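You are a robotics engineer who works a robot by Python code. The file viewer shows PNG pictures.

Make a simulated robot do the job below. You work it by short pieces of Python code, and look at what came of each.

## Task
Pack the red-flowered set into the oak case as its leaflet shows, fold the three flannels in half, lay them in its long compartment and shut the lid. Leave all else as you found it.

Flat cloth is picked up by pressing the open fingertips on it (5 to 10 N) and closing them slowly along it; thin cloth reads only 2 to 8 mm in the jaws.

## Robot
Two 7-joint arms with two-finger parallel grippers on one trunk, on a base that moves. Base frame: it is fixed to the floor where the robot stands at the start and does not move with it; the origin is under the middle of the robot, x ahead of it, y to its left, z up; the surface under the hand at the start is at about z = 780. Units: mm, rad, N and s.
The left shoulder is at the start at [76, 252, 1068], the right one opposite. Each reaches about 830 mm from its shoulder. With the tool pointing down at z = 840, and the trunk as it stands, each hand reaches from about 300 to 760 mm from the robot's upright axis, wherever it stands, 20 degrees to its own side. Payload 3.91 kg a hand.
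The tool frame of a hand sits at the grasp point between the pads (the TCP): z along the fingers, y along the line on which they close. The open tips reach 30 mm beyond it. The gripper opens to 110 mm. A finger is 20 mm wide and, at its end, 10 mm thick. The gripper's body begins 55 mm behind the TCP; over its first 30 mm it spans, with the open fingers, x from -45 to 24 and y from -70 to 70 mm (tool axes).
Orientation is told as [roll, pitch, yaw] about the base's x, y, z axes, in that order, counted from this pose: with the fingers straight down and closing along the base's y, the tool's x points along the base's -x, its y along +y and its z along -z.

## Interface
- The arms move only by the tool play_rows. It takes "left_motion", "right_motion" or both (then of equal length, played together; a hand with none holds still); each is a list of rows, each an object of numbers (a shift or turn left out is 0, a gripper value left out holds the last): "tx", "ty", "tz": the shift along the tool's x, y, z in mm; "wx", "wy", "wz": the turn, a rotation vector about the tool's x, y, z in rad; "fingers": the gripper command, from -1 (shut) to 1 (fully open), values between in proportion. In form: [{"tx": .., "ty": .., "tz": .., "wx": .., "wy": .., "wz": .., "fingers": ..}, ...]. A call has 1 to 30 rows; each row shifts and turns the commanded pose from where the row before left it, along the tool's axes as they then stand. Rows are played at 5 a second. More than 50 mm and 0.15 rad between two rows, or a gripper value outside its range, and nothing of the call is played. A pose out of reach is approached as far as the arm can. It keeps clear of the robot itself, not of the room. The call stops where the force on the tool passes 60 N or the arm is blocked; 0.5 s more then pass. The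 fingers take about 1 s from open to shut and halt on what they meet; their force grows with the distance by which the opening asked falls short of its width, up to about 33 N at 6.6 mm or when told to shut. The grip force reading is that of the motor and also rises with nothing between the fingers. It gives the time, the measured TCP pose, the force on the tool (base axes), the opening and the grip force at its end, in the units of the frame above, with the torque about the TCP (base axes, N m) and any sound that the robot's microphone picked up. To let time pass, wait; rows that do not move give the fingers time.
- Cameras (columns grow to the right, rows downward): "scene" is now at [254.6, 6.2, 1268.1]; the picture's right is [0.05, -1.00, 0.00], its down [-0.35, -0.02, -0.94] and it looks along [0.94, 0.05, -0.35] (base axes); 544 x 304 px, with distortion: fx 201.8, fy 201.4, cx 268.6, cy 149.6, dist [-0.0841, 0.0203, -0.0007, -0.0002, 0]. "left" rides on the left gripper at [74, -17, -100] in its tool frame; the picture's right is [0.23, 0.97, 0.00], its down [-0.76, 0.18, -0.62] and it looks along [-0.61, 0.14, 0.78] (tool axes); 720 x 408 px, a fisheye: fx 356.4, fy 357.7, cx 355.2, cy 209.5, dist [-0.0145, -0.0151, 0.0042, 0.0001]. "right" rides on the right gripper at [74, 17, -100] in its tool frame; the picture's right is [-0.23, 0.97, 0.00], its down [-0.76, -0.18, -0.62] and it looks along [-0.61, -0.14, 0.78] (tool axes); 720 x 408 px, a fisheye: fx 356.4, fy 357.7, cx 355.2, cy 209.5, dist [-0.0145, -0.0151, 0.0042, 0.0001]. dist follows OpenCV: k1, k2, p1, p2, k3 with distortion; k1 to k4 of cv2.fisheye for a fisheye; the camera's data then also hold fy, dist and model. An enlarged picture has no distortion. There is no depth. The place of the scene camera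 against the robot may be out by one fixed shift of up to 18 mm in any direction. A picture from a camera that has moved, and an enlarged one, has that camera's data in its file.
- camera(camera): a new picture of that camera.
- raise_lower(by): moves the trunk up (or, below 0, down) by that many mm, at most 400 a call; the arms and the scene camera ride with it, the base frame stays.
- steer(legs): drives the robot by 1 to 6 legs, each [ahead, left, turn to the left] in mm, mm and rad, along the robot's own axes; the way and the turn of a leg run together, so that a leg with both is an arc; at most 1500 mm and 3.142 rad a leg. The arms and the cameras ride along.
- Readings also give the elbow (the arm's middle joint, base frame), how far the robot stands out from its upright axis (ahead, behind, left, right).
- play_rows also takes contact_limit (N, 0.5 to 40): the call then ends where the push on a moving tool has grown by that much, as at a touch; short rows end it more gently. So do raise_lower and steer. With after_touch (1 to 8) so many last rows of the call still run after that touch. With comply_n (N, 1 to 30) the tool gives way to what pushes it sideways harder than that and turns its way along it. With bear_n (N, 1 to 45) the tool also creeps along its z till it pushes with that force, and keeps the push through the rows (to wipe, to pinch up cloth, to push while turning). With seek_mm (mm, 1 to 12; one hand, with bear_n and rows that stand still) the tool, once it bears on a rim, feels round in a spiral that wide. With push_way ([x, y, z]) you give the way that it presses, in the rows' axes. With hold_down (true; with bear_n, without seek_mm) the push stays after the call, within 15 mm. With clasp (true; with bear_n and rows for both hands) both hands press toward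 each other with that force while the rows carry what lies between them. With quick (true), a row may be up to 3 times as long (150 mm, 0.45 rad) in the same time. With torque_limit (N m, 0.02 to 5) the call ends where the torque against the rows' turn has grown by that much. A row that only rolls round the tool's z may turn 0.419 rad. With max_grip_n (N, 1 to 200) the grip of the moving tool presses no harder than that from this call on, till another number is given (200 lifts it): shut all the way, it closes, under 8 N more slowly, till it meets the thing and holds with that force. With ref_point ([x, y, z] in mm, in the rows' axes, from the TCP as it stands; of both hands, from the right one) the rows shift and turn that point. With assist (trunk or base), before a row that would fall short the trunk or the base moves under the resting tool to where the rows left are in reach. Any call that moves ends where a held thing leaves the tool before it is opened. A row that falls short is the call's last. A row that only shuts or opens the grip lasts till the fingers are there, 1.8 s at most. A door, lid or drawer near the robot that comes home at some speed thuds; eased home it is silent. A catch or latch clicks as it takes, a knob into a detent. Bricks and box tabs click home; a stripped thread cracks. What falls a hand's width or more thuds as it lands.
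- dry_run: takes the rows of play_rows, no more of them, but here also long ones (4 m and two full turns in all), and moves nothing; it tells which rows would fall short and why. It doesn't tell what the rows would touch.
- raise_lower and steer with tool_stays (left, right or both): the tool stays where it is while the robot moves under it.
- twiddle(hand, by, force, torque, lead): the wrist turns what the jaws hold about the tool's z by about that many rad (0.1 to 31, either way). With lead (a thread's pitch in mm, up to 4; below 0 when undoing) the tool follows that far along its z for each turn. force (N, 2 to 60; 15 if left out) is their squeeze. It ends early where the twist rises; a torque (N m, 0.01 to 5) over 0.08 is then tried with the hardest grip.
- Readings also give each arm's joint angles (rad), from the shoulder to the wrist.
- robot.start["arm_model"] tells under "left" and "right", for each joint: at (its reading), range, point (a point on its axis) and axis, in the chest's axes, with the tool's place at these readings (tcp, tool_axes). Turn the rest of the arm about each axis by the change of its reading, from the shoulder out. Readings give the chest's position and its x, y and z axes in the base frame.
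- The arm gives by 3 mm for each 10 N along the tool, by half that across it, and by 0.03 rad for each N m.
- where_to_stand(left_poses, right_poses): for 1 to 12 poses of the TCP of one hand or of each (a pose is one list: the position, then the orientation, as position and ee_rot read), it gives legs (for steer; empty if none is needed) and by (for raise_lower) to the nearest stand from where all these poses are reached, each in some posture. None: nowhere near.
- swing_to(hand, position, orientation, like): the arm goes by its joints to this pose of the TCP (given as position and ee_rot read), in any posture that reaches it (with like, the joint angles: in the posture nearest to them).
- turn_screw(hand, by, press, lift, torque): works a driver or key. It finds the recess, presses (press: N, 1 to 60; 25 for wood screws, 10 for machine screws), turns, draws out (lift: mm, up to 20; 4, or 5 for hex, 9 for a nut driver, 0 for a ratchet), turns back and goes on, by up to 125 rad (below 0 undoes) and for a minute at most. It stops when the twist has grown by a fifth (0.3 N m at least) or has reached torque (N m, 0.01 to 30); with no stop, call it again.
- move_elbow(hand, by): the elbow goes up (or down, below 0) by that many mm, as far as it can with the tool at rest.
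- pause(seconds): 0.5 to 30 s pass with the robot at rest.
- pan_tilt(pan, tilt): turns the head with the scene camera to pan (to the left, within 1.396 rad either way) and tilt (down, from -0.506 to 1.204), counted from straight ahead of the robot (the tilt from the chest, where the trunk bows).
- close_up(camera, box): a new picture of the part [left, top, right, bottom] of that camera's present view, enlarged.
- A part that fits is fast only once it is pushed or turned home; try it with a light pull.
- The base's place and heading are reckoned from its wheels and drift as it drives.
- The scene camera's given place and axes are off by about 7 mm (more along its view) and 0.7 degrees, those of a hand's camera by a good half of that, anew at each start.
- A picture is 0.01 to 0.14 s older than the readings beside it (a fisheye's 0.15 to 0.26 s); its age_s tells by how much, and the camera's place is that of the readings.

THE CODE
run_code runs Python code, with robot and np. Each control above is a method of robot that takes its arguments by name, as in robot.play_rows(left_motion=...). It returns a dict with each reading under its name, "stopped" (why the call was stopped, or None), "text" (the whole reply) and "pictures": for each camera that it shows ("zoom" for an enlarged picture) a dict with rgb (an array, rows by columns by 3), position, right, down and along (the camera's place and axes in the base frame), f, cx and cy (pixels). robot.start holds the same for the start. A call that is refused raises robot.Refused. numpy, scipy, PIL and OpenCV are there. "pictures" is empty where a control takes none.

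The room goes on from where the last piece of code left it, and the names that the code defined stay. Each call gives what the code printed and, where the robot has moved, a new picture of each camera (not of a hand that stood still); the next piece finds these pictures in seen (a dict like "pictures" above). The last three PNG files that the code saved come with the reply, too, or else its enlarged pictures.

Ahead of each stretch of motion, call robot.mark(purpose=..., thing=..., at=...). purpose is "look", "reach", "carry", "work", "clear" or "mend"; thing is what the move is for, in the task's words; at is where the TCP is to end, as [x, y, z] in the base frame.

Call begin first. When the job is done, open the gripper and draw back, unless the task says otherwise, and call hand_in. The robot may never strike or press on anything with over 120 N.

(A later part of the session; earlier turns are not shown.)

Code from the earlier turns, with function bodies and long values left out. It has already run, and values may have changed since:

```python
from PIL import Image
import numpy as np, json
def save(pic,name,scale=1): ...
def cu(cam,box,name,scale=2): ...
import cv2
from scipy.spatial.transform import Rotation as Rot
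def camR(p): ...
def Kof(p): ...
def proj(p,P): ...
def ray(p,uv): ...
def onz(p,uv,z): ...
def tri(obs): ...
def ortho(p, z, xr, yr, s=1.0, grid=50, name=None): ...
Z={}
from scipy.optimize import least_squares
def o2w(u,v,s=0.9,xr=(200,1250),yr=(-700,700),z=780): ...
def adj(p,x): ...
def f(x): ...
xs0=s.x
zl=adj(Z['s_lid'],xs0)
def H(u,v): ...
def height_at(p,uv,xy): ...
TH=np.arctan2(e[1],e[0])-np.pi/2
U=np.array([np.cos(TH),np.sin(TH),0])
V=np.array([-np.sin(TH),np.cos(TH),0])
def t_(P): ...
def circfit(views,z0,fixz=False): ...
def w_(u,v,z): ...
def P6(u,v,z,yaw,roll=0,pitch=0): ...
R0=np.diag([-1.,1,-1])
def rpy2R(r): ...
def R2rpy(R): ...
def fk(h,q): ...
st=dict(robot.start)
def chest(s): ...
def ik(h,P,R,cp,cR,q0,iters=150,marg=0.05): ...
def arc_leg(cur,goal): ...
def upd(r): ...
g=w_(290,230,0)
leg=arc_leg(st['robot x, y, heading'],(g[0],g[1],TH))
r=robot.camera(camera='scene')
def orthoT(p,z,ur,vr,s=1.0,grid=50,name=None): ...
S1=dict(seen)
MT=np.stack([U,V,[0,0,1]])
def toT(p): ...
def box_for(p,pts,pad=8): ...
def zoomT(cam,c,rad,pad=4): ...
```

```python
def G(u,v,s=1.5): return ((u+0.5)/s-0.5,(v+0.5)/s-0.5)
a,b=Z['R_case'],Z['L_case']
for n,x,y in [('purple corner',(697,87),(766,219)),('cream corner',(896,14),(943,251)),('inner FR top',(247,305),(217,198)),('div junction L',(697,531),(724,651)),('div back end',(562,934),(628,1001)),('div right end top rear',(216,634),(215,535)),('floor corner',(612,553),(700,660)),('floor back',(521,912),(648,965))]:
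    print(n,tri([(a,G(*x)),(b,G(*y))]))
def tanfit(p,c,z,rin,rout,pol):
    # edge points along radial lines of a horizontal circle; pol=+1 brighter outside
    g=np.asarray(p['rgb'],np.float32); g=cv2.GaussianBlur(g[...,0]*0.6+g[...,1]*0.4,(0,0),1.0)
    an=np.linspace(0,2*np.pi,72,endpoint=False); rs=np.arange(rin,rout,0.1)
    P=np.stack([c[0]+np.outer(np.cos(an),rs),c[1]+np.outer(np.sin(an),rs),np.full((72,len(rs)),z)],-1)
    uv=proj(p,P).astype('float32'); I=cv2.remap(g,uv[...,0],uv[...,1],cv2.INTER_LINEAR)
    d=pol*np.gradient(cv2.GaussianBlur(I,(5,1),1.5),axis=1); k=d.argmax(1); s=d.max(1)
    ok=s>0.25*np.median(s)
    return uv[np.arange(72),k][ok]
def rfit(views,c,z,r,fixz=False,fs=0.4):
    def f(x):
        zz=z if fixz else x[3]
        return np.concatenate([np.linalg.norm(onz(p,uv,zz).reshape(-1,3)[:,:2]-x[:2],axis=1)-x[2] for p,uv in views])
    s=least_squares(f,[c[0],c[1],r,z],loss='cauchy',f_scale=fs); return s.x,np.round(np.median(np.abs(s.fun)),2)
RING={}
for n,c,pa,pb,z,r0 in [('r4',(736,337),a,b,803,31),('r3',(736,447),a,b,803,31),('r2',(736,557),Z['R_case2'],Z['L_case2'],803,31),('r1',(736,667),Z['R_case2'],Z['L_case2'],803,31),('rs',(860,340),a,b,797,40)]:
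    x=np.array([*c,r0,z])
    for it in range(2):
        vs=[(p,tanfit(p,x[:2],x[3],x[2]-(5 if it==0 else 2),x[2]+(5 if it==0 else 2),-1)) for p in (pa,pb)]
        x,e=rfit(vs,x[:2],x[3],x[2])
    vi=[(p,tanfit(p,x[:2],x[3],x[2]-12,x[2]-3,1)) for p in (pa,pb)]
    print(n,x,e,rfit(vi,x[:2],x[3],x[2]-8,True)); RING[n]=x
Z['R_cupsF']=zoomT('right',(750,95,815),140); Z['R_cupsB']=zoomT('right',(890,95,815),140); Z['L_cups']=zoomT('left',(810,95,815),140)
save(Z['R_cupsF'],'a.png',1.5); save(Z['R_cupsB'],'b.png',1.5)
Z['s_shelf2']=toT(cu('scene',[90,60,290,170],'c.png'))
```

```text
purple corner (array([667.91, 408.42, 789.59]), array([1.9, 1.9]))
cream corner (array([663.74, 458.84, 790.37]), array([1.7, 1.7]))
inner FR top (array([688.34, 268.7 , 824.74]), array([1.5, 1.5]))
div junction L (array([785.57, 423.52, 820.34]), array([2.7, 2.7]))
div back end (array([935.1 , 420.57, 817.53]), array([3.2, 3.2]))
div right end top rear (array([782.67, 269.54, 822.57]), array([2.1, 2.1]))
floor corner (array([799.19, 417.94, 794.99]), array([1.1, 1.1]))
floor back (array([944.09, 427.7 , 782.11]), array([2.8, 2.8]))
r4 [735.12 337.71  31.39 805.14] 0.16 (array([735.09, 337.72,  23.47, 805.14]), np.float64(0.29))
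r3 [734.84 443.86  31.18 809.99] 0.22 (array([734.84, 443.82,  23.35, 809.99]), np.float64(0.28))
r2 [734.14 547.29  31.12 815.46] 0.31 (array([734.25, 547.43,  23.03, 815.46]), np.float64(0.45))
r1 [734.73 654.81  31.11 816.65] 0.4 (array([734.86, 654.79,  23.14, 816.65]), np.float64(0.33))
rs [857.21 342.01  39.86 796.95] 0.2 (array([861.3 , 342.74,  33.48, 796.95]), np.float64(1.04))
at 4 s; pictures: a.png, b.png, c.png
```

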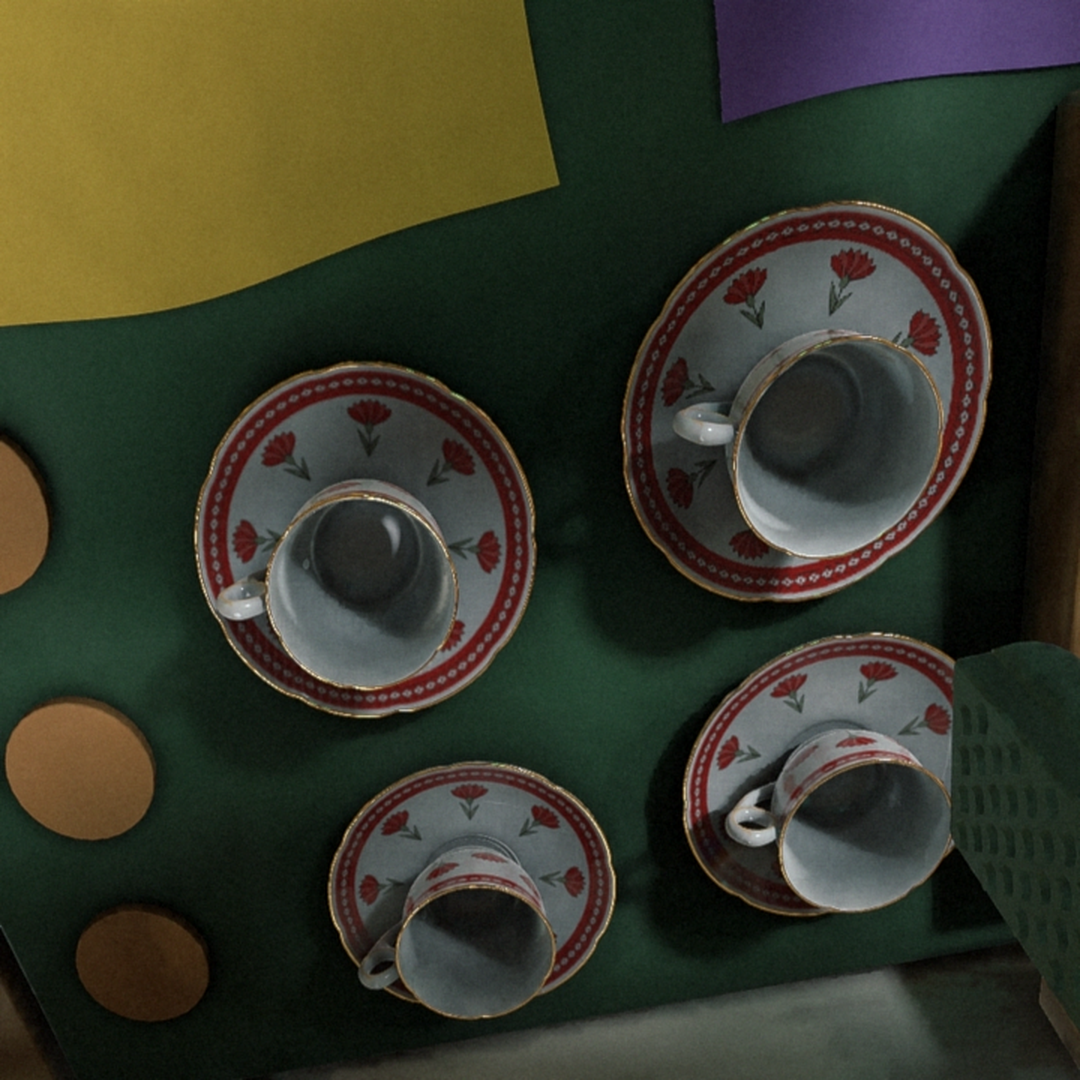

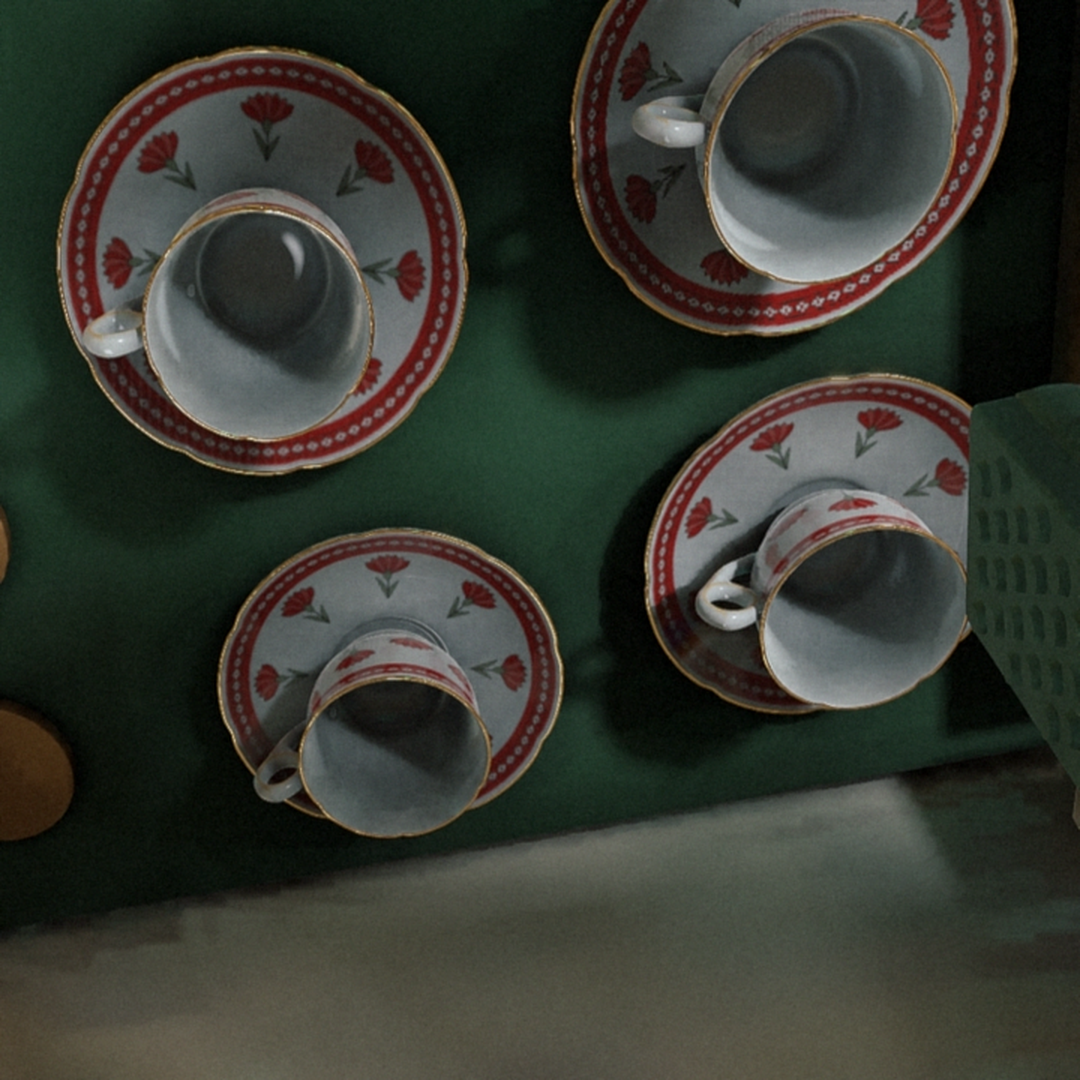

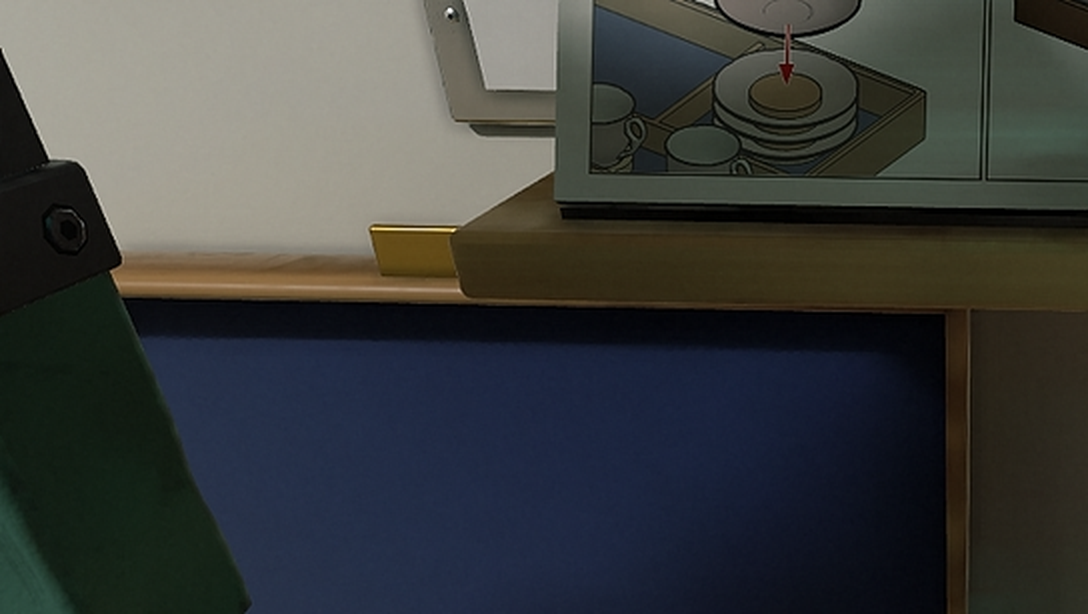

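```python
def pose(h,s=None):
    s=s or st
    return MT@np.array(s[h+'_position']), MT@rpy2R(s[h+'_ee_rot'])
def totool(p,h,s=None):
    P,R=pose(h,s); q=dict(p); q['position']=R.T@(p['position']-P)
    for k in ('right','down','along'): q[k]=R.T@p[k]
    return q
FZ={}
ims=[]
for h in ('left','right'):
    pt=totool(toT(S1[h]),h); print(h,pt['position'],pt['right'],pt['down'],pt['along'])
    for sgn in (-1,1):
        pts=[(x,sgn*y,z) for x in(-12,12) for y in(53,67) for z in(20,32)]
        z=totool(toT(robot.close_up(camera=h,box=box_for(pt,pts,8))['pictures']['zoom']),h); FZ[h,sgn]=z
        im=np.array(z['rgb']).copy(); im=np.clip(im.astype(float)*1.8,0,255).astype('uint8')
        for x in(-10,10):
            u,v=proj(z,np.array([x,sgn*55,30.])); cv2.circle(im,(int(u),int(v)),3,(255,0,0),1); print(h,sgn,x,u,v)
        ims.append(im)
Image.fromarray(np.hstack(ims[:2])).save('a.png'); Image.fromarray(np.hstack(ims[2:])).save('b.png')
```

```text
left [ 73.49 -17.48 -99.74] [ 0.23  0.97 -0.  ] [-0.76  0.18 -0.62] [-0.61  0.14  0.78]
left -1 -10 496.69987414059494 523.8687032643567
left -1 10 495.3111163098022 188.85196774726694
left 1 -10 160.26521687621425 449.9633094946647
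left 1 10 310.0936728622312 171.68471991860793
right [  73.05   17.31 -100.25] [-0.23  0.97 -0.  ] [-0.76 -0.18 -0.62] [-0.61 -0.14  0.78]
right -1 -10 560.6126344134234 449.59529186564066
right -1 10 410.248430716626 171.0430146581142
right 1 -10 225.7797042222154 525.528364420568
right 1 10 226.1986418667268 190.76462669197122
at 4 s; pictures: a.png, b.png
```

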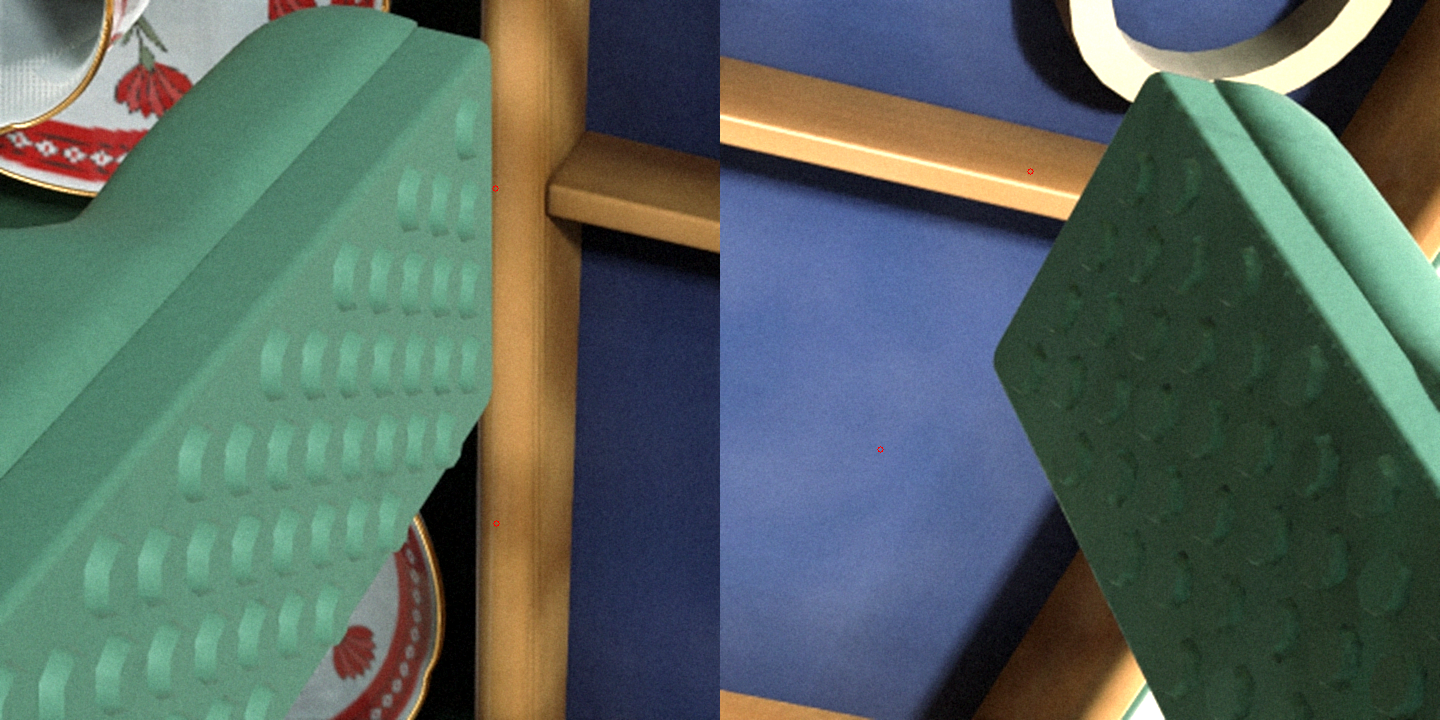

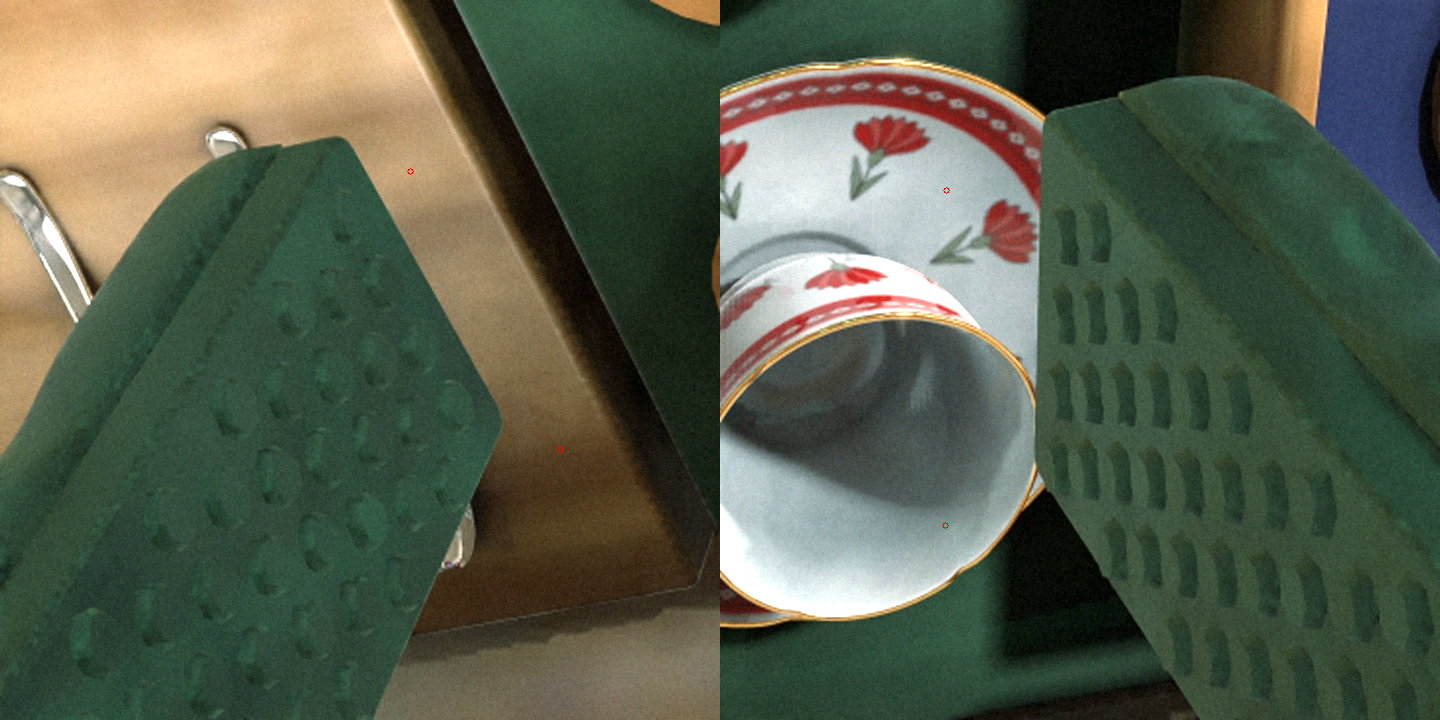

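```python
FOBS={('left',-1):[(490,42),(491,408)],('left',1):[(437,70),(273,360)],('right',-1):[(344,135),(503,425)],('right',1):[(325,110),(316,472)]}
for h in ('left','right'):
    def f(x):
        out=[]
        for sgn in(-1,1):
            P=np.array([[x[3],sgn*55,30],[-x[3],sgn*55,30]])
            P=(P-[0,0,30])@Rot.from_rotvec([0,x[5],x[4]]).as_matrix().T+[0,0,30]+x[:3]
            out.append((proj(FZ[h,sgn],P)-FOBS[h,sgn]).ravel()/3)
        return np.r_[np.concatenate(out),x[4]/0.01,x[5]/0.01]
    s=least_squares(f,[0,0,0,10,0,0]); print(h,s.x,s.fun)
```

```text
left [ 9.85  1.08 -4.57  9.73 -0.    0.  ] [-0.17  0.74  0.19 -0.91  0.11 -0.86 -0.12  1.03 -0.03  0.05]
right [ 7.19  2.17 -8.23  9.68 -0.   -0.  ] [-0.44 -0.51  0.45  0.51 -0.03  0.61  0.06 -0.63 -0.02 -0.14]
at 4 s; pictures: none, as the robot has not moved
```

```python
def adjS(p,x=None,s=None):
    # scene camera correction; p in table frame
    x=xs0 if x is None else x; s=s or st
    hd=s['robot x, y, heading'][2]-TH
    t=Rot.from_euler('z',hd).apply(x[:3]); return adj(p,np.r_[t,x[3:]])
s0l=toT(zl); s1l=adjS(Z['s_shelf2'])
for n,x,y in [('shelf top',(497,80),(451,233)),('shelf bot',(497,111),(464,296)),('tab TL',(431,108),(369,226)),('tab BL',(429,140),(381,276)),('lid inner TR',(795,199),(945,315))]:
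    print(n,tri([(s0l,H(*x)),(s1l,H(*y))]))
def goldedge(p,c,z,r,w=2.5):
    g=np.asarray(p['rgb'],np.float32); g=cv2.GaussianBlur(g,(0,0),0.8)
    gold=(g[...,0]-g[...,2])*(g[...,1]>0.62*g[...,0])*(g[...,0]>g[...,1])/(g.sum(-1)+60)*100
    an=np.linspace(0,2*np.pi,120,endpoint=False); rs=np.arange(r-w,r+w,0.1)
    P=np.stack([c[0]+np.outer(np.cos(an),rs),c[1]+np.outer(np.sin(an),rs),np.full((120,len(rs)),z)],-1)
    uv=proj(p,P).astype('float32'); I=cv2.remap(gold.astype('float32'),uv[...,0],uv[...,1],cv2.INTER_LINEAR)
    k=I.argmax(1); ok=I.max(1)>6
    return uv[np.arange(120),k][ok]
def goldfit(p,c,z,r,ws=(8,3,2)):
    x=np.array([c[0],c[1],r,z])
    for w in ws:
        e=goldedge(p,x[:2],z,x[2],w); x,m=rfit([(p,e)],x[:2],z,x[2],True)
    return x,m,len(e)
CUP={'FL':(746,172),'FR':(757,19),'BL':(882,178),'BR':(901,27)}
for k,c in CUP.items():
    for p in (Z['R_cupsF'],Z['L_cups']):
        try: print(k,'cup',*goldfit(p,c,842,31.5),' saucer',*goldfit(p,c,798,60))
        except Exception as e: print(k,e)
for k,uv in dict(FL=(674,421),FR=(216,604),BL=(727,826),BR=(360,975)).items():
    P=onz(Z['R_cupsF'],G(*uv),836); c=goldfit(Z['R_cupsF'],CUP[k],842,31.5)[0]; d=P[:2]-c[:2]; print(k,P,np.linalg.norm(d),np.degrees(np.arctan2(d[1],d[0])))
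ortho(Z['R_cupsF'],838,(660,980),(-60,260),3,20,'a.png');ortho(Z['L_cups'],838,(660,980),(-60,260),3,20,'b.png');
```

```text
shelf top (array([ 816.5 ,  393.91, 1161.  ]), array([0.9, 0.9]))
shelf bot (array([ 802.99,  387.34, 1147.65]), array([0.9, 0.9]))
tab TL (array([1014.71,  543.2 , 1102.93]), array([1.2, 1.2]))
tab BL (array([1008.13,  541.12, 1080.92]), array([0.7, 0.7]))
lid inner TR (array([ 969.67,  267.58, 1078.17]), array([1.5, 1.5]))
FL cup [751.49 176.86  31.97 842.  ] 0.16 115  saucer [750.71 177.35  61.41 798.  ] 0.27 111
FL cup [749.06 174.24  31.71 842.  ] 0.25 118  saucer [748.6  175.23  60.92 798.  ] 0.4 84
FR cup [760.38  21.14  31.92 842.  ] 0.18 117  saucer [759.57  21.88  61.23 798.  ] 0.23 118
FR cup [758.65  20.8   31.6  842.  ] 0.32 107  saucer [758.14  21.59  60.88 798.  ] 0.27 95
BL cup [890.82 183.72  31.93 842.  ] 0.32 107  saucer [889.24 183.77  61.24 798.  ] 0.35 80
numpy/_core/fromnumeric.py:3860: RuntimeWarning: Mean of empty slice.
  return _methods._mean(a, axis=axis, dtype=dtype,
numpy/_core/_methods.py:144: RuntimeWarning: invalid value encountered in scalar divide
  ret = ret.dtype.type(ret / rcount)
BL cup [882.  178.   31.5 842. ] nan 0  saucer [886.19 183.15  60.53 798.  ] 0.18 32
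BR cup [908.    30.16  31.68 842.  ] 0.33 120  saucer [906.53  30.95  61.12 798.  ] 0.4 118
BR cup [905.45  29.66  31.71 842.  ] 0.25 103  saucer [904.43  30.39  60.5  798.  ] 0.37 59
FL [732.12 129.18 836.  ] 51.459439194528805 -112.10355037757405
FR [753.5 -27.9 836. ] 49.51288547438386 -97.97788923620118
BL [876.51 134.37 836.  ] 51.37695612445759 -106.16834126544222
BR [910.19 -17.95 836.  ] 48.15423379661645 -87.39901355337557
at 4 s; pictures: a.png, b.png
```

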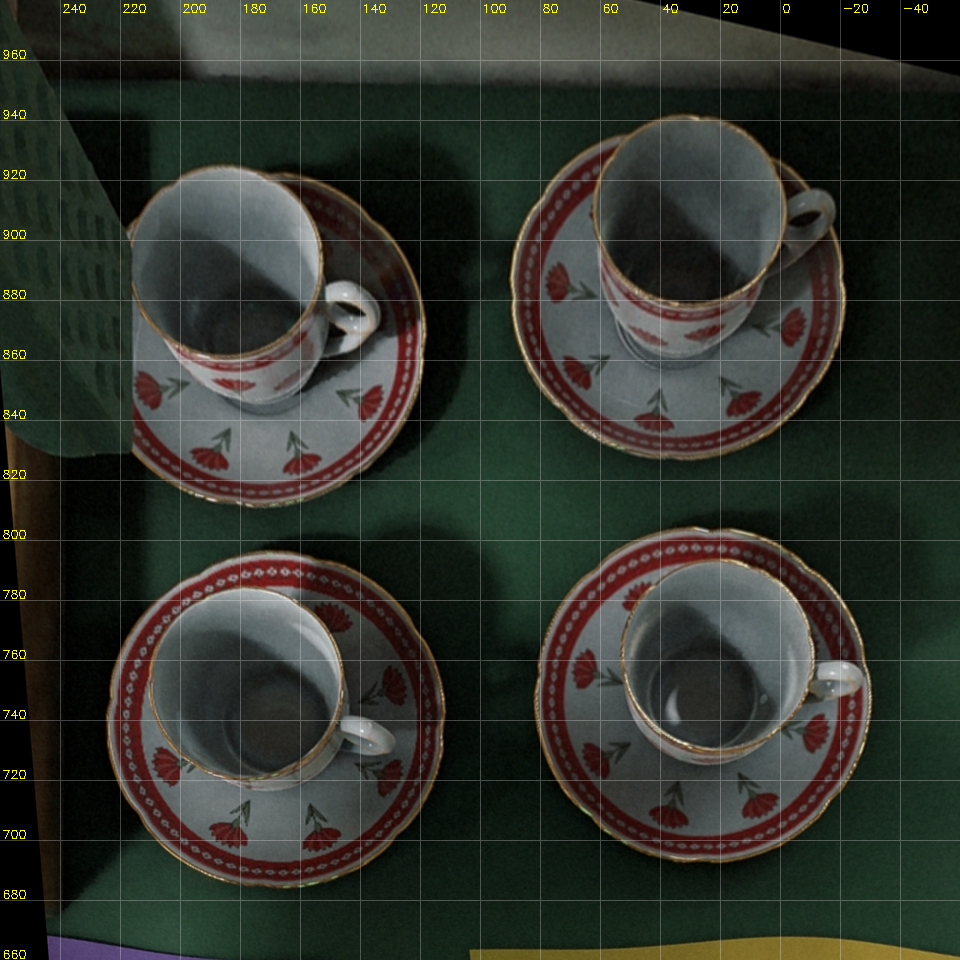

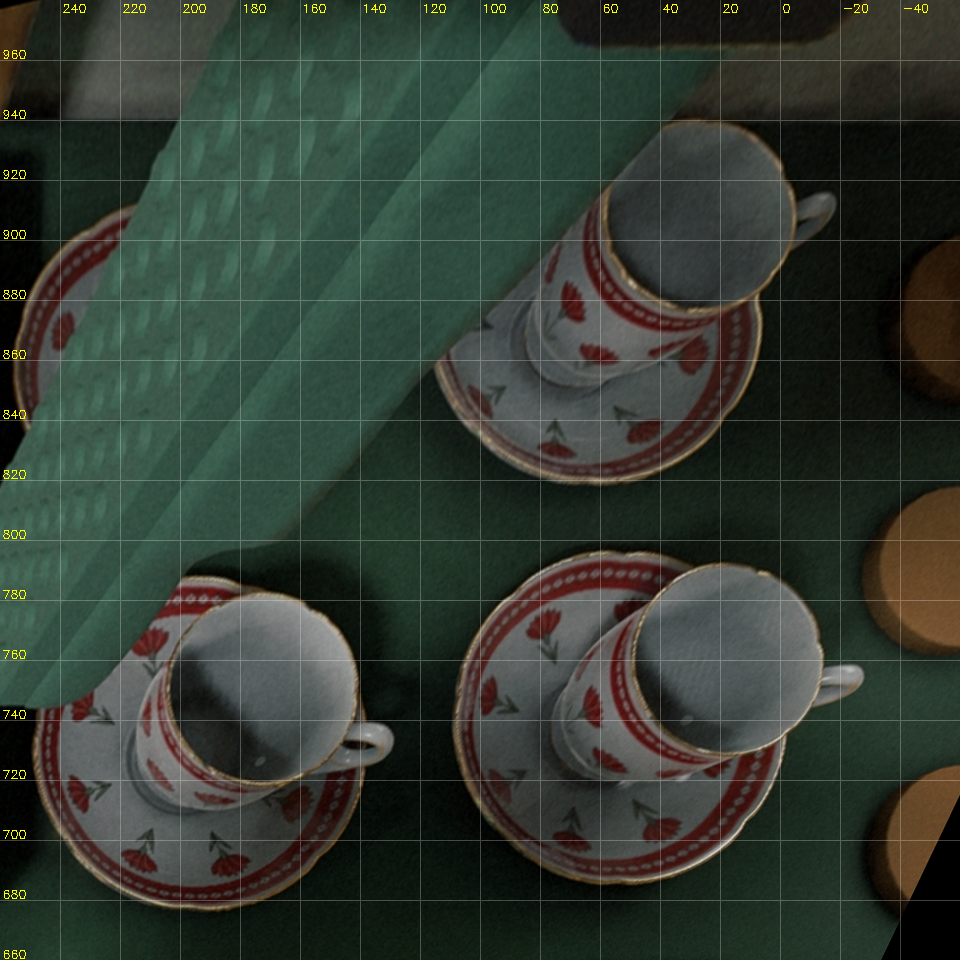

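```python
from scipy.interpolate import PchipInterpolator
from scipy.spatial.transform import Slerp
def Rx(a): return Rot.from_euler('x',a,degrees=True).as_matrix()
def Ry(a): return Rot.from_euler('y',a,degrees=True).as_matrix()
def Rz(a): return Rot.from_euler('z',a,degrees=True).as_matrix()
def A3(*a): return np.array(a,float)
def g2f(w): return float(np.clip(w/55-1,-1,1))
GR={'left':110.,'right':110.}
def path(h,wps,v=32,w=0.11,n=None,start=None,ease=True,nmin=2):
    """wps: list of (P,R or None,width or None). Smooth path through them; returns list of (P,R,width)."""
    P0,Rr=start if start is not None else pose(h)
    Ps=[P0];Rs=[Rr];Gs=[GR[h]]
    for wp in wps:
        wp=list(wp)+[None]*(3-len(wp))
        Ps.append(np.array(wp[0],float)); Rs.append(Rs[-1] if wp[1] is None else wp[1]); Gs.append(Gs[-1] if wp[2] is None else wp[2])
    RR=Rot.from_matrix(np.array(Rs))
    d=[max(np.linalg.norm(Ps[i+1]-Ps[i])/v,(RR[i].inv()*RR[i+1]).magnitude()/w,0.05) for i in range(len(Ps)-1)]
    s=np.r_[0,np.cumsum(d)]
    if n is None: n=max(nmin,int(np.ceil(s[-1]*(1.25 if ease else 1))))
    t=np.linspace(0,1,n+1)
    if ease:
        vel=np.minimum(1,np.minimum((t[1:]+t[:-1])/2,1-(t[1:]+t[:-1])/2)/0.2+0.1); t=np.r_[0,np.cumsum(vel)]/vel.sum()
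    ss=np.clip(t[1:]*s[-1],0,s[-1])
    Pi=PchipInterpolator(s,np.array(Ps))(ss); Ri=Slerp(s,RR)(ss).as_matrix(); Gi=np.interp(ss,s,Gs)
    return list(zip(Pi,Ri,Gi))
def rows_of(h,tr,start=None):
    P,R=start if start is not None else pose(h); out=[]; gl=GR[h]
    for k,(p,r_,g_) in enumerate(tr):
        t=R.T@(p-P); w=Rot.from_matrix(R.T@r_).as_rotvec()
        row=dict(tx=float(t[0]),ty=float(t[1]),tz=float(t[2]),wx=float(w[0]),wy=float(w[1]),wz=float(w[2]))
        if abs(g_-gl)>=3.2 or (k==len(tr)-1 and abs(g_-gl)>0.01): row['fingers']=g2f(g_); gl=g_
        out.append(row); P,R=p,r_
    return out
def rep(r,hs=('left','right')):
    ex={k:v for k,v in r.items() if k not in robot.start and k!='pictures'}
    print('t',r.get('clock'),'stopped',r.get('stopped'),ex if ex else '')
    for h in hs:
        P,R=pose(h); print(' ',h,P.round(1),'z',R[:,2].round(3),'y',R[:,1].round(3),'F',(MT@np.array(st[h+'_wrist_force'])).round(1),'w',st[h+'_gripper_width'],st[h+'_gripper_force'],'elb',(MT@np.array(st[h+'_elbow'])).round(),'q',np.round(st[h+'_joint angles'],2))
def play(L=None,R=None,dry=False,quiet=False,**kw):
    tr={h:t for h,t in(('left',L),('right',R)) if t is not None}; n=max(len(t) for t in tr.values())
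    rows={h:rows_of(h,t)+[{'tx':0.}]*(n-len(t)) for h,t in tr.items()}
    if dry:
        r=robot.dry_run(**{h+'_motion':x[:30] for h,x in rows.items()}); print('DRY',n,r['text']); return r
    for i in range(0,n,30):
        r=upd(robot.play_rows(**{h+'_motion':x[i:i+30] for h,x in rows.items()},**kw))
        if r['stopped']: break
    for h,t in tr.items(): GR[h]=t[-1][2]
    if not quiet: rep(r,tuple(tr))
    return r
def mark(purpose,thing,P): robot.mark(purpose=purpose,thing=thing,at=[float(x) for x in MT.T@np.array(P,float)])
def simarm(h,tr,show=True):
    cp,cR=chest(st); cp=MT@cp; cR=MT@cR; q=st[h+'_joint angles']; out=[]
    for p,r_,g_ in tr:
        q,e,er,pts=ik(h,p,r_,cp,cR,q,60); out.append((q,e,er,pts))
    if show:
        for (p,_,_),(q,e,er,pts) in list(zip(tr,out))[::max(1,len(tr)//6)]+[(tr[-1],out[-1])]: print(p.round(),round(e,1),q,'elb',pts[3].round(),'wr',pts[5].round())
    return out
RL=Rx(-20)@Rz(-90)@R0; RRt=Rx(25)@Rz(-90)@R0
for p in (Z['L_case'],Z['R_case'],Z['L_case2'],Z['R_case2']):
    for c in ([(735,338),(735,448)] if p is Z['L_case'] or p is Z['R_case'] else [(735,557),(735,667)]):
        x=np.array([*c,31.5,803])
        for w in(7,2): x,e=rfit([(p,tanfit(p,x[:2],803,x[2]-w,x[2]+w,-1))],x[:2],803,x[2],True)
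        print(x,e)
print(pose('left')[0],pose('right')[0])
Rg=Rz(-22)@RL
tip=A3(750,175.5,827); Pg=tip-27*Rg[:,2]; Pa=Pg+A3(0,0,45)
TL=path('left',[(A3(665,300,1010),Rz(35)@Rg,95),(Pa,Rg,88)])
TR=path('right',[(A3(640,-90,1000),Rz(30)@RRt,88)],n=len(TL))
simarm('left',TL); simarm('right',TR); play(TL,TR,dry=True);
```

```text
[732.23 336.22  31.01 803.  ] 0.07
[732.55 444.09  31.03 803.  ] 0.06
[735.67 338.93  31.53 803.  ] 0.08
[736.48 449.42  31.62 803.  ] 0.11
[732.94 552.12  31.08 803.  ] 0.06
[733.3  660.32  31.18 803.  ] 0.09
[737.1  560.18  31.91 803.  ] 0.17
[738.02 672.    32.1  803.  ] 0.19
[ 635.4   401.82 1160.6 ] [ 699.03   51.22 1181.7 ]
[ 635.  402. 1159.] 0.0 [ 2.77  0.7  -1.34  2.03  2.33 -1.88  1.49] elb [ 593.  687. 1237.] wr [ 635.  402. 1349.]
[ 637.  395. 1138.] 0.0 [ 2.68  0.73 -1.27  2.12  2.25 -1.81  1.26] elb [ 601.  693. 1217.] wr [ 626.  406. 1327.]
[ 643.  369. 1097.] 0.0 [ 2.54  0.72 -1.22  2.22  2.1  -1.68  0.95] elb [ 621.  692. 1186.] wr [ 624.  399. 1284.]
[ 655.  330. 1048.] 0.0 [ 2.37  0.67 -1.23  2.28  1.92 -1.55  0.62] elb [ 647.  677. 1146.] wr [ 635.  381. 1230.]
[674. 284. 992.] 0.0 [ 2.21  0.57 -1.29  2.23  1.74 -1.44  0.23] elb [ 674.  649. 1099.] wr [ 667.  349. 1170.]
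[731. 211. 922.] 0.0 [ 2.06  0.33 -1.4   1.87  1.66 -1.4  -0.31] elb [ 704.  576. 1053.] wr [ 748.  274. 1100.]
[753. 184. 897.] 0.1 [ 2.03  0.24 -1.43  1.7   1.66 -1.39 -0.52] elb [ 709.  543. 1039.] wr [ 778.  244. 1076.]
[ 698.   50. 1180.] 0.0 [ 2.85  0.73 -1.52  1.82 -0.87  1.91 -1.9 ] elb [ 585. -211. 1247.] wr [ 700.   48. 1370.]
[ 690.   30. 1154.] 0.0 [ 2.83  0.83 -1.56  1.9  -0.85  1.87 -1.77] elb [ 574. -236. 1229.] wr [ 701.   21. 1343.]
[ 678.    2. 1118.] 0.0 [ 2.81  0.97 -1.62  2.   -0.83  1.82 -1.62] elb [ 553. -268. 1201.] wr [ 701.  -19. 1305.]
[ 667.  -26. 1082.] 0.0 [ 2.77  1.12 -1.67  2.09 -0.83  1.77 -1.49] elb [ 526. -297. 1169.] wr [ 699.  -61. 1266.]
[ 655.  -54. 1046.] 0.0 [ 2.74  1.28 -1.73  2.15 -0.86  1.73 -1.38] elb [ 492. -321. 1136.] wr [ 693. -104. 1225.]
[ 644.  -81. 1011.] 0.2 [ 2.7   1.43 -1.78  2.19 -0.89  1.7  -1.29] elb [ 455. -337. 1104.] wr [ 684. -146. 1185.]
[ 640.  -90. 1000.] 0.0 [ 2.68  1.48 -1.8   2.19 -0.91  1.69 -1.27] elb [ 442. -340. 1094.] wr [ 680. -160. 1172.]
DRY 24 every row is in reach
at 4 s; pictures: scene
```

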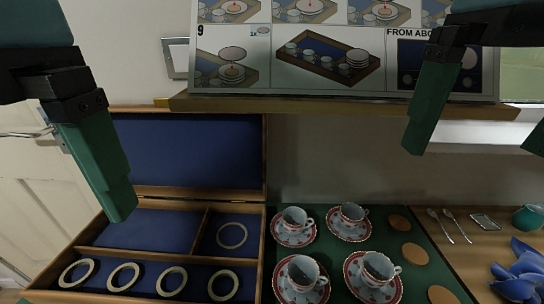

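```python
Rg=Rz(-22)@RL
Pa=Pg+A3(-4,6,42)
TL=path('left',[(A3(665,300,1000),Rz(35)@Rg,95),(Pa,Rg,88)])
TR=path('right',[(A3(675,-20,1040),Rz(35)@Rx(10)@Rz(-90)@R0,100),(A3(725,-45,920),Rz(-8)@RRt,88)],n=len(TL))
simarm('right',TR)
mark('reach','front left cup',Pa)
r=play(TL,TR)
r=upd(robot.pan_tilt(pan=0.0,tilt=0.8)); print(r['head pan, tilt'],r.get('cut short'))
```

```text
[ 698.   49. 1179.] 0.0 [ 2.85  0.74 -1.52  1.83 -0.87  1.91 -1.89] elb [ 585. -211. 1247.] wr [ 699.   48. 1369.]
[ 687.   33. 1154.] 0.0 [ 2.85  0.82 -1.57  1.92 -0.86  1.86 -1.72] elb [ 573. -233. 1233.] wr [ 693.   28. 1344.]
[ 678.   10. 1114.] 0.0 [ 2.84  0.94 -1.64  2.04 -0.87  1.79 -1.49] elb [ 555. -262. 1210.] wr [ 691.   -1. 1303.]
[ 675.   -8. 1074.] 0.0 [ 2.81  1.05 -1.72  2.13 -0.91  1.72 -1.27] elb [ 538. -284. 1186.] wr [ 692.  -28. 1262.]
[ 675.  -22. 1033.] 0.0 [ 2.77  1.15 -1.79  2.19 -0.98  1.63 -1.06] elb [ 522. -302. 1161.] wr [ 694.  -53. 1220.]
[685. -33. 992.] 0.0 [ 2.71  1.26 -1.85  2.23 -1.06  1.49 -0.91] elb [ 500. -319. 1132.] wr [ 697.  -84. 1175.]
[706. -41. 950.] 0.0 [ 2.63  1.33 -1.92  2.21 -1.15  1.32 -0.77] elb [ 487. -327. 1111.] wr [ 706. -111. 1127.]
[723. -45. 923.] 0.1 [ 2.57  1.35 -1.97  2.19 -1.21  1.2  -0.67] elb [ 483. -330. 1101.] wr [ 713. -123. 1096.]
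[725. -45. 920.] 0.0 [ 2.56  1.35 -1.97  2.18 -1.22  1.18 -0.66] elb [ 483. -330. 1100.] wr [ 714. -125. 1092.]
t 9.1 stopped None {"left joints allow a turn about the tool's z of": [2.443, -3.491], "right joints allow a turn about the tool's z of": [3.665, -2.269]}
  left [749.5 190.4 893.9] z [-0.12 -0.32 -0.94] y [ 0.93 -0.37  0.  ] F [ 0.1 -0.3 -0.4] w 87.2 0.1 elb [ 708.  551. 1039.] q [ 2.03  0.26 -1.44  1.73  1.66 -1.38 -0.51]
  right [724.5 -45.2 919.8] z [ 0.06  0.42 -0.91] y [ 0.99 -0.14  0.  ] F [ 0.3  0.3 -0.1] w 87.2 0.1 elb [ 483. -331. 1087.] q [ 2.38  1.36 -1.77  2.19 -1.24  1.22 -0.65]
[0.002, 0.799] None
at 10 s; pictures: scene, right, left
```

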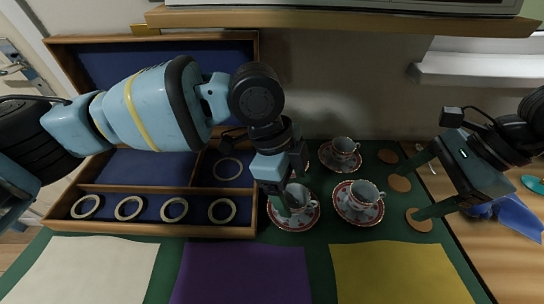

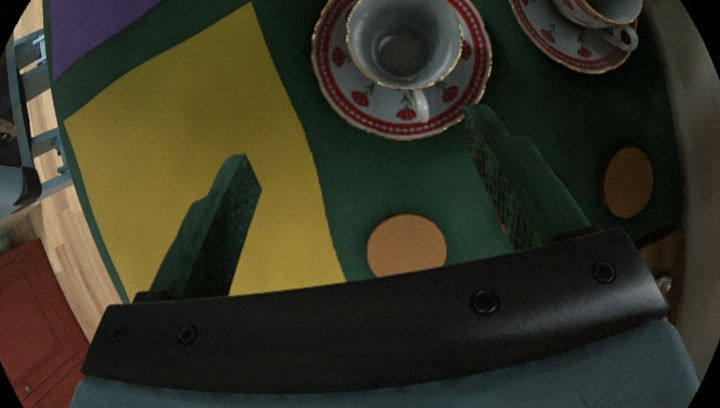

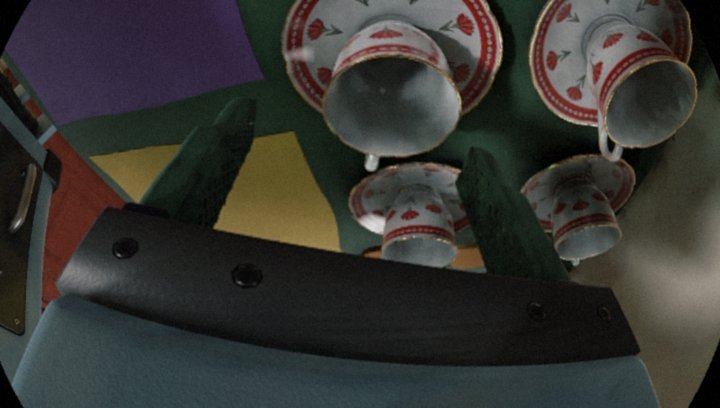

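```python
def tipzoom(h,w):
    pt=totool(toT(robot.camera(camera=h)['pictures'][h]),h); out={}
    for sgn in (-1,1):
        pts=[(x,sgn*y,z) for x in(-8,22) for y in(w/2-2,w/2+12) for z in(20,30)]
        out[sgn]=totool(toT(robot.close_up(camera=h,box=box_for(pt,pts,8))['pictures']['zoom']),h)
    return out
def bright(p,k=2.2): return np.clip(np.array(p['rgb']).astype(float)*k,0,255).astype('uint8')
FZ2={}
for h,nm in(('left','a.png'),('right','b.png')):
    o=tipzoom(h,87.2); FZ2[h]=o
    Image.fromarray(np.hstack([bright(o[-1],3),bright(o[1],3)])).save(nm)
z=zoomT('left',(750,175,835),50); Z['L_cupFL']=z; save(z,'c.png',1)
for zz in (836,842,848): print(goldfit(z,(750,175),zz,31.7))
```

```text
(array([761.45, 179.17,  32.56, 836.  ]), np.float64(0.1), 120)
(array([745.08, 177.16,  35.6 , 842.  ]), np.float64(0.8), 43)
(array([745.93, 178.13,  33.85, 848.  ]), np.float64(1.13), 45)
at 10 s; pictures: a.png, b.png, c.png
```

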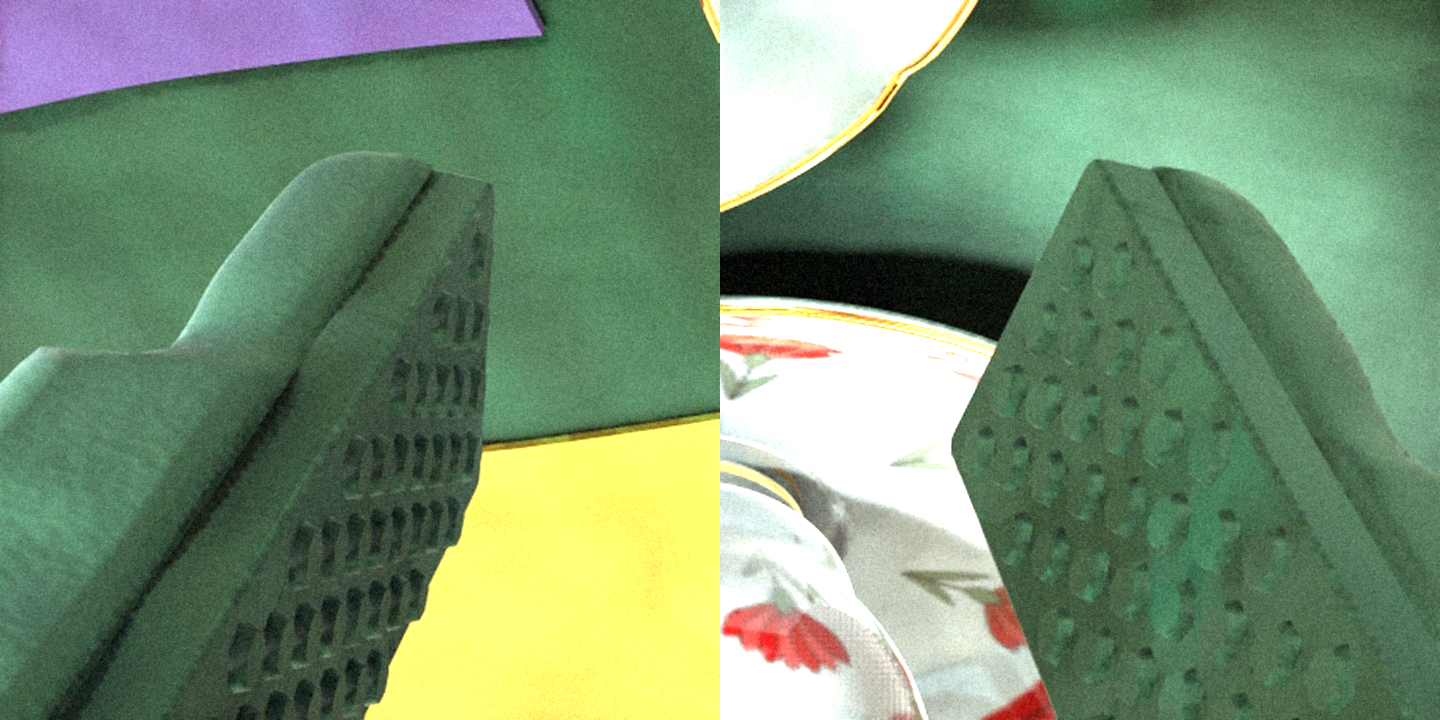

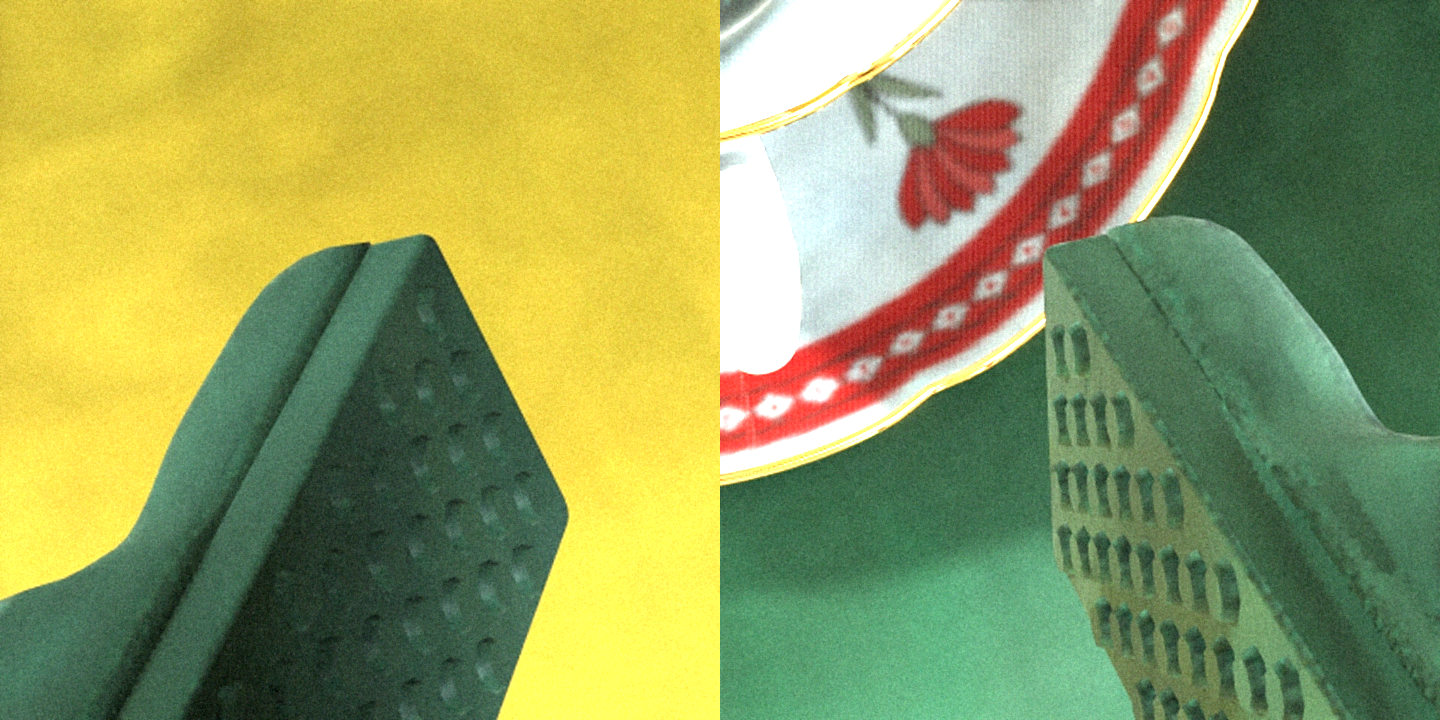

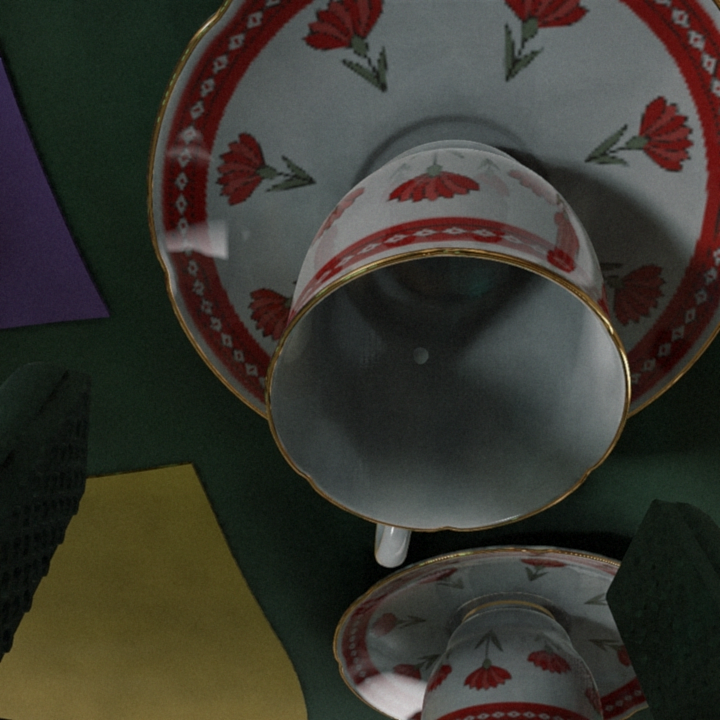

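```python
FOBS2={('left',-1):[(494,183),(483,480)],('left',1):[(1097-720,157),(950-720,447)],('right',-1):[(431,233),(571,515)],('right',1):[(1043-720,250),(1054-720,563)]}
def fitm(h,gapprior=3):
    def f(x):
        out=[]
        for sgn in(-1,1):
            for z,ob,w,use in((FZ[h,sgn],FOBS[h,sgn],110,2),(FZ2[h][sgn],FOBS2[h,sgn],87.2,1 if (h,sgn) in (('left',-1),('right',1)) else 2)):
                P=np.array([[x[3],sgn*(w+x[6])/2,30],[-x[3],sgn*(w+x[6])/2,30]])
                P=(P-[0,0,30])@Rot.from_rotvec([0,x[5],x[4]]).as_matrix().T+[0,0,30]+x[:3]
                out.append(((proj(z,P)-ob)[:use]).ravel()/3)
        return np.r_[np.concatenate(out),x[4]/0.01,x[5]/0.01,x[6]/gapprior]
    s=least_squares(f,[0,0,0,10,0,0,0]); print(h,s.x,s.fun); return s.x
for h in('left','right'): fitm(h,10); fitm(h,0.01)
```

```text
left [ 7.6   1.99  0.72 10.19 -0.   -0.    4.41] [ 1.38 -1.57  1.75 -2.19 -3.32  3.13  1.65 -3.97  1.17 -1.04 -1.77  2.58 -1.29  3.76 -0.18 -0.14  0.44]
left [10.33  1.24 -4.67  9.78 -0.    0.    0.  ] [ 0.62 -1.81  1.14 -2.27 -1.26  3.74  3.07 -3.89  2.35 -0.89 -3.37  2.28 -2.88  3.59 -0.2   0.01  0.03]
right [ 6.77  2.37 -7.26  9.79  0.    0.    0.66] [ 1.41 -2.14  2.34 -0.85 -2.03  0.74 -1.93  1.87  1.69 -0.07  1.27 -1.07 -3.23  1.8   0.12  0.26  0.07]
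right [ 7.2   2.46 -8.05  9.73  0.    0.    0.  ] [ 1.22 -2.12  2.18 -0.82 -1.81  0.69 -1.71  1.83  1.83 -0.1   1.38 -1.07 -3.59  1.88  0.12  0.29  0.01]
at 10 s; pictures: none, as the robot has not moved
```

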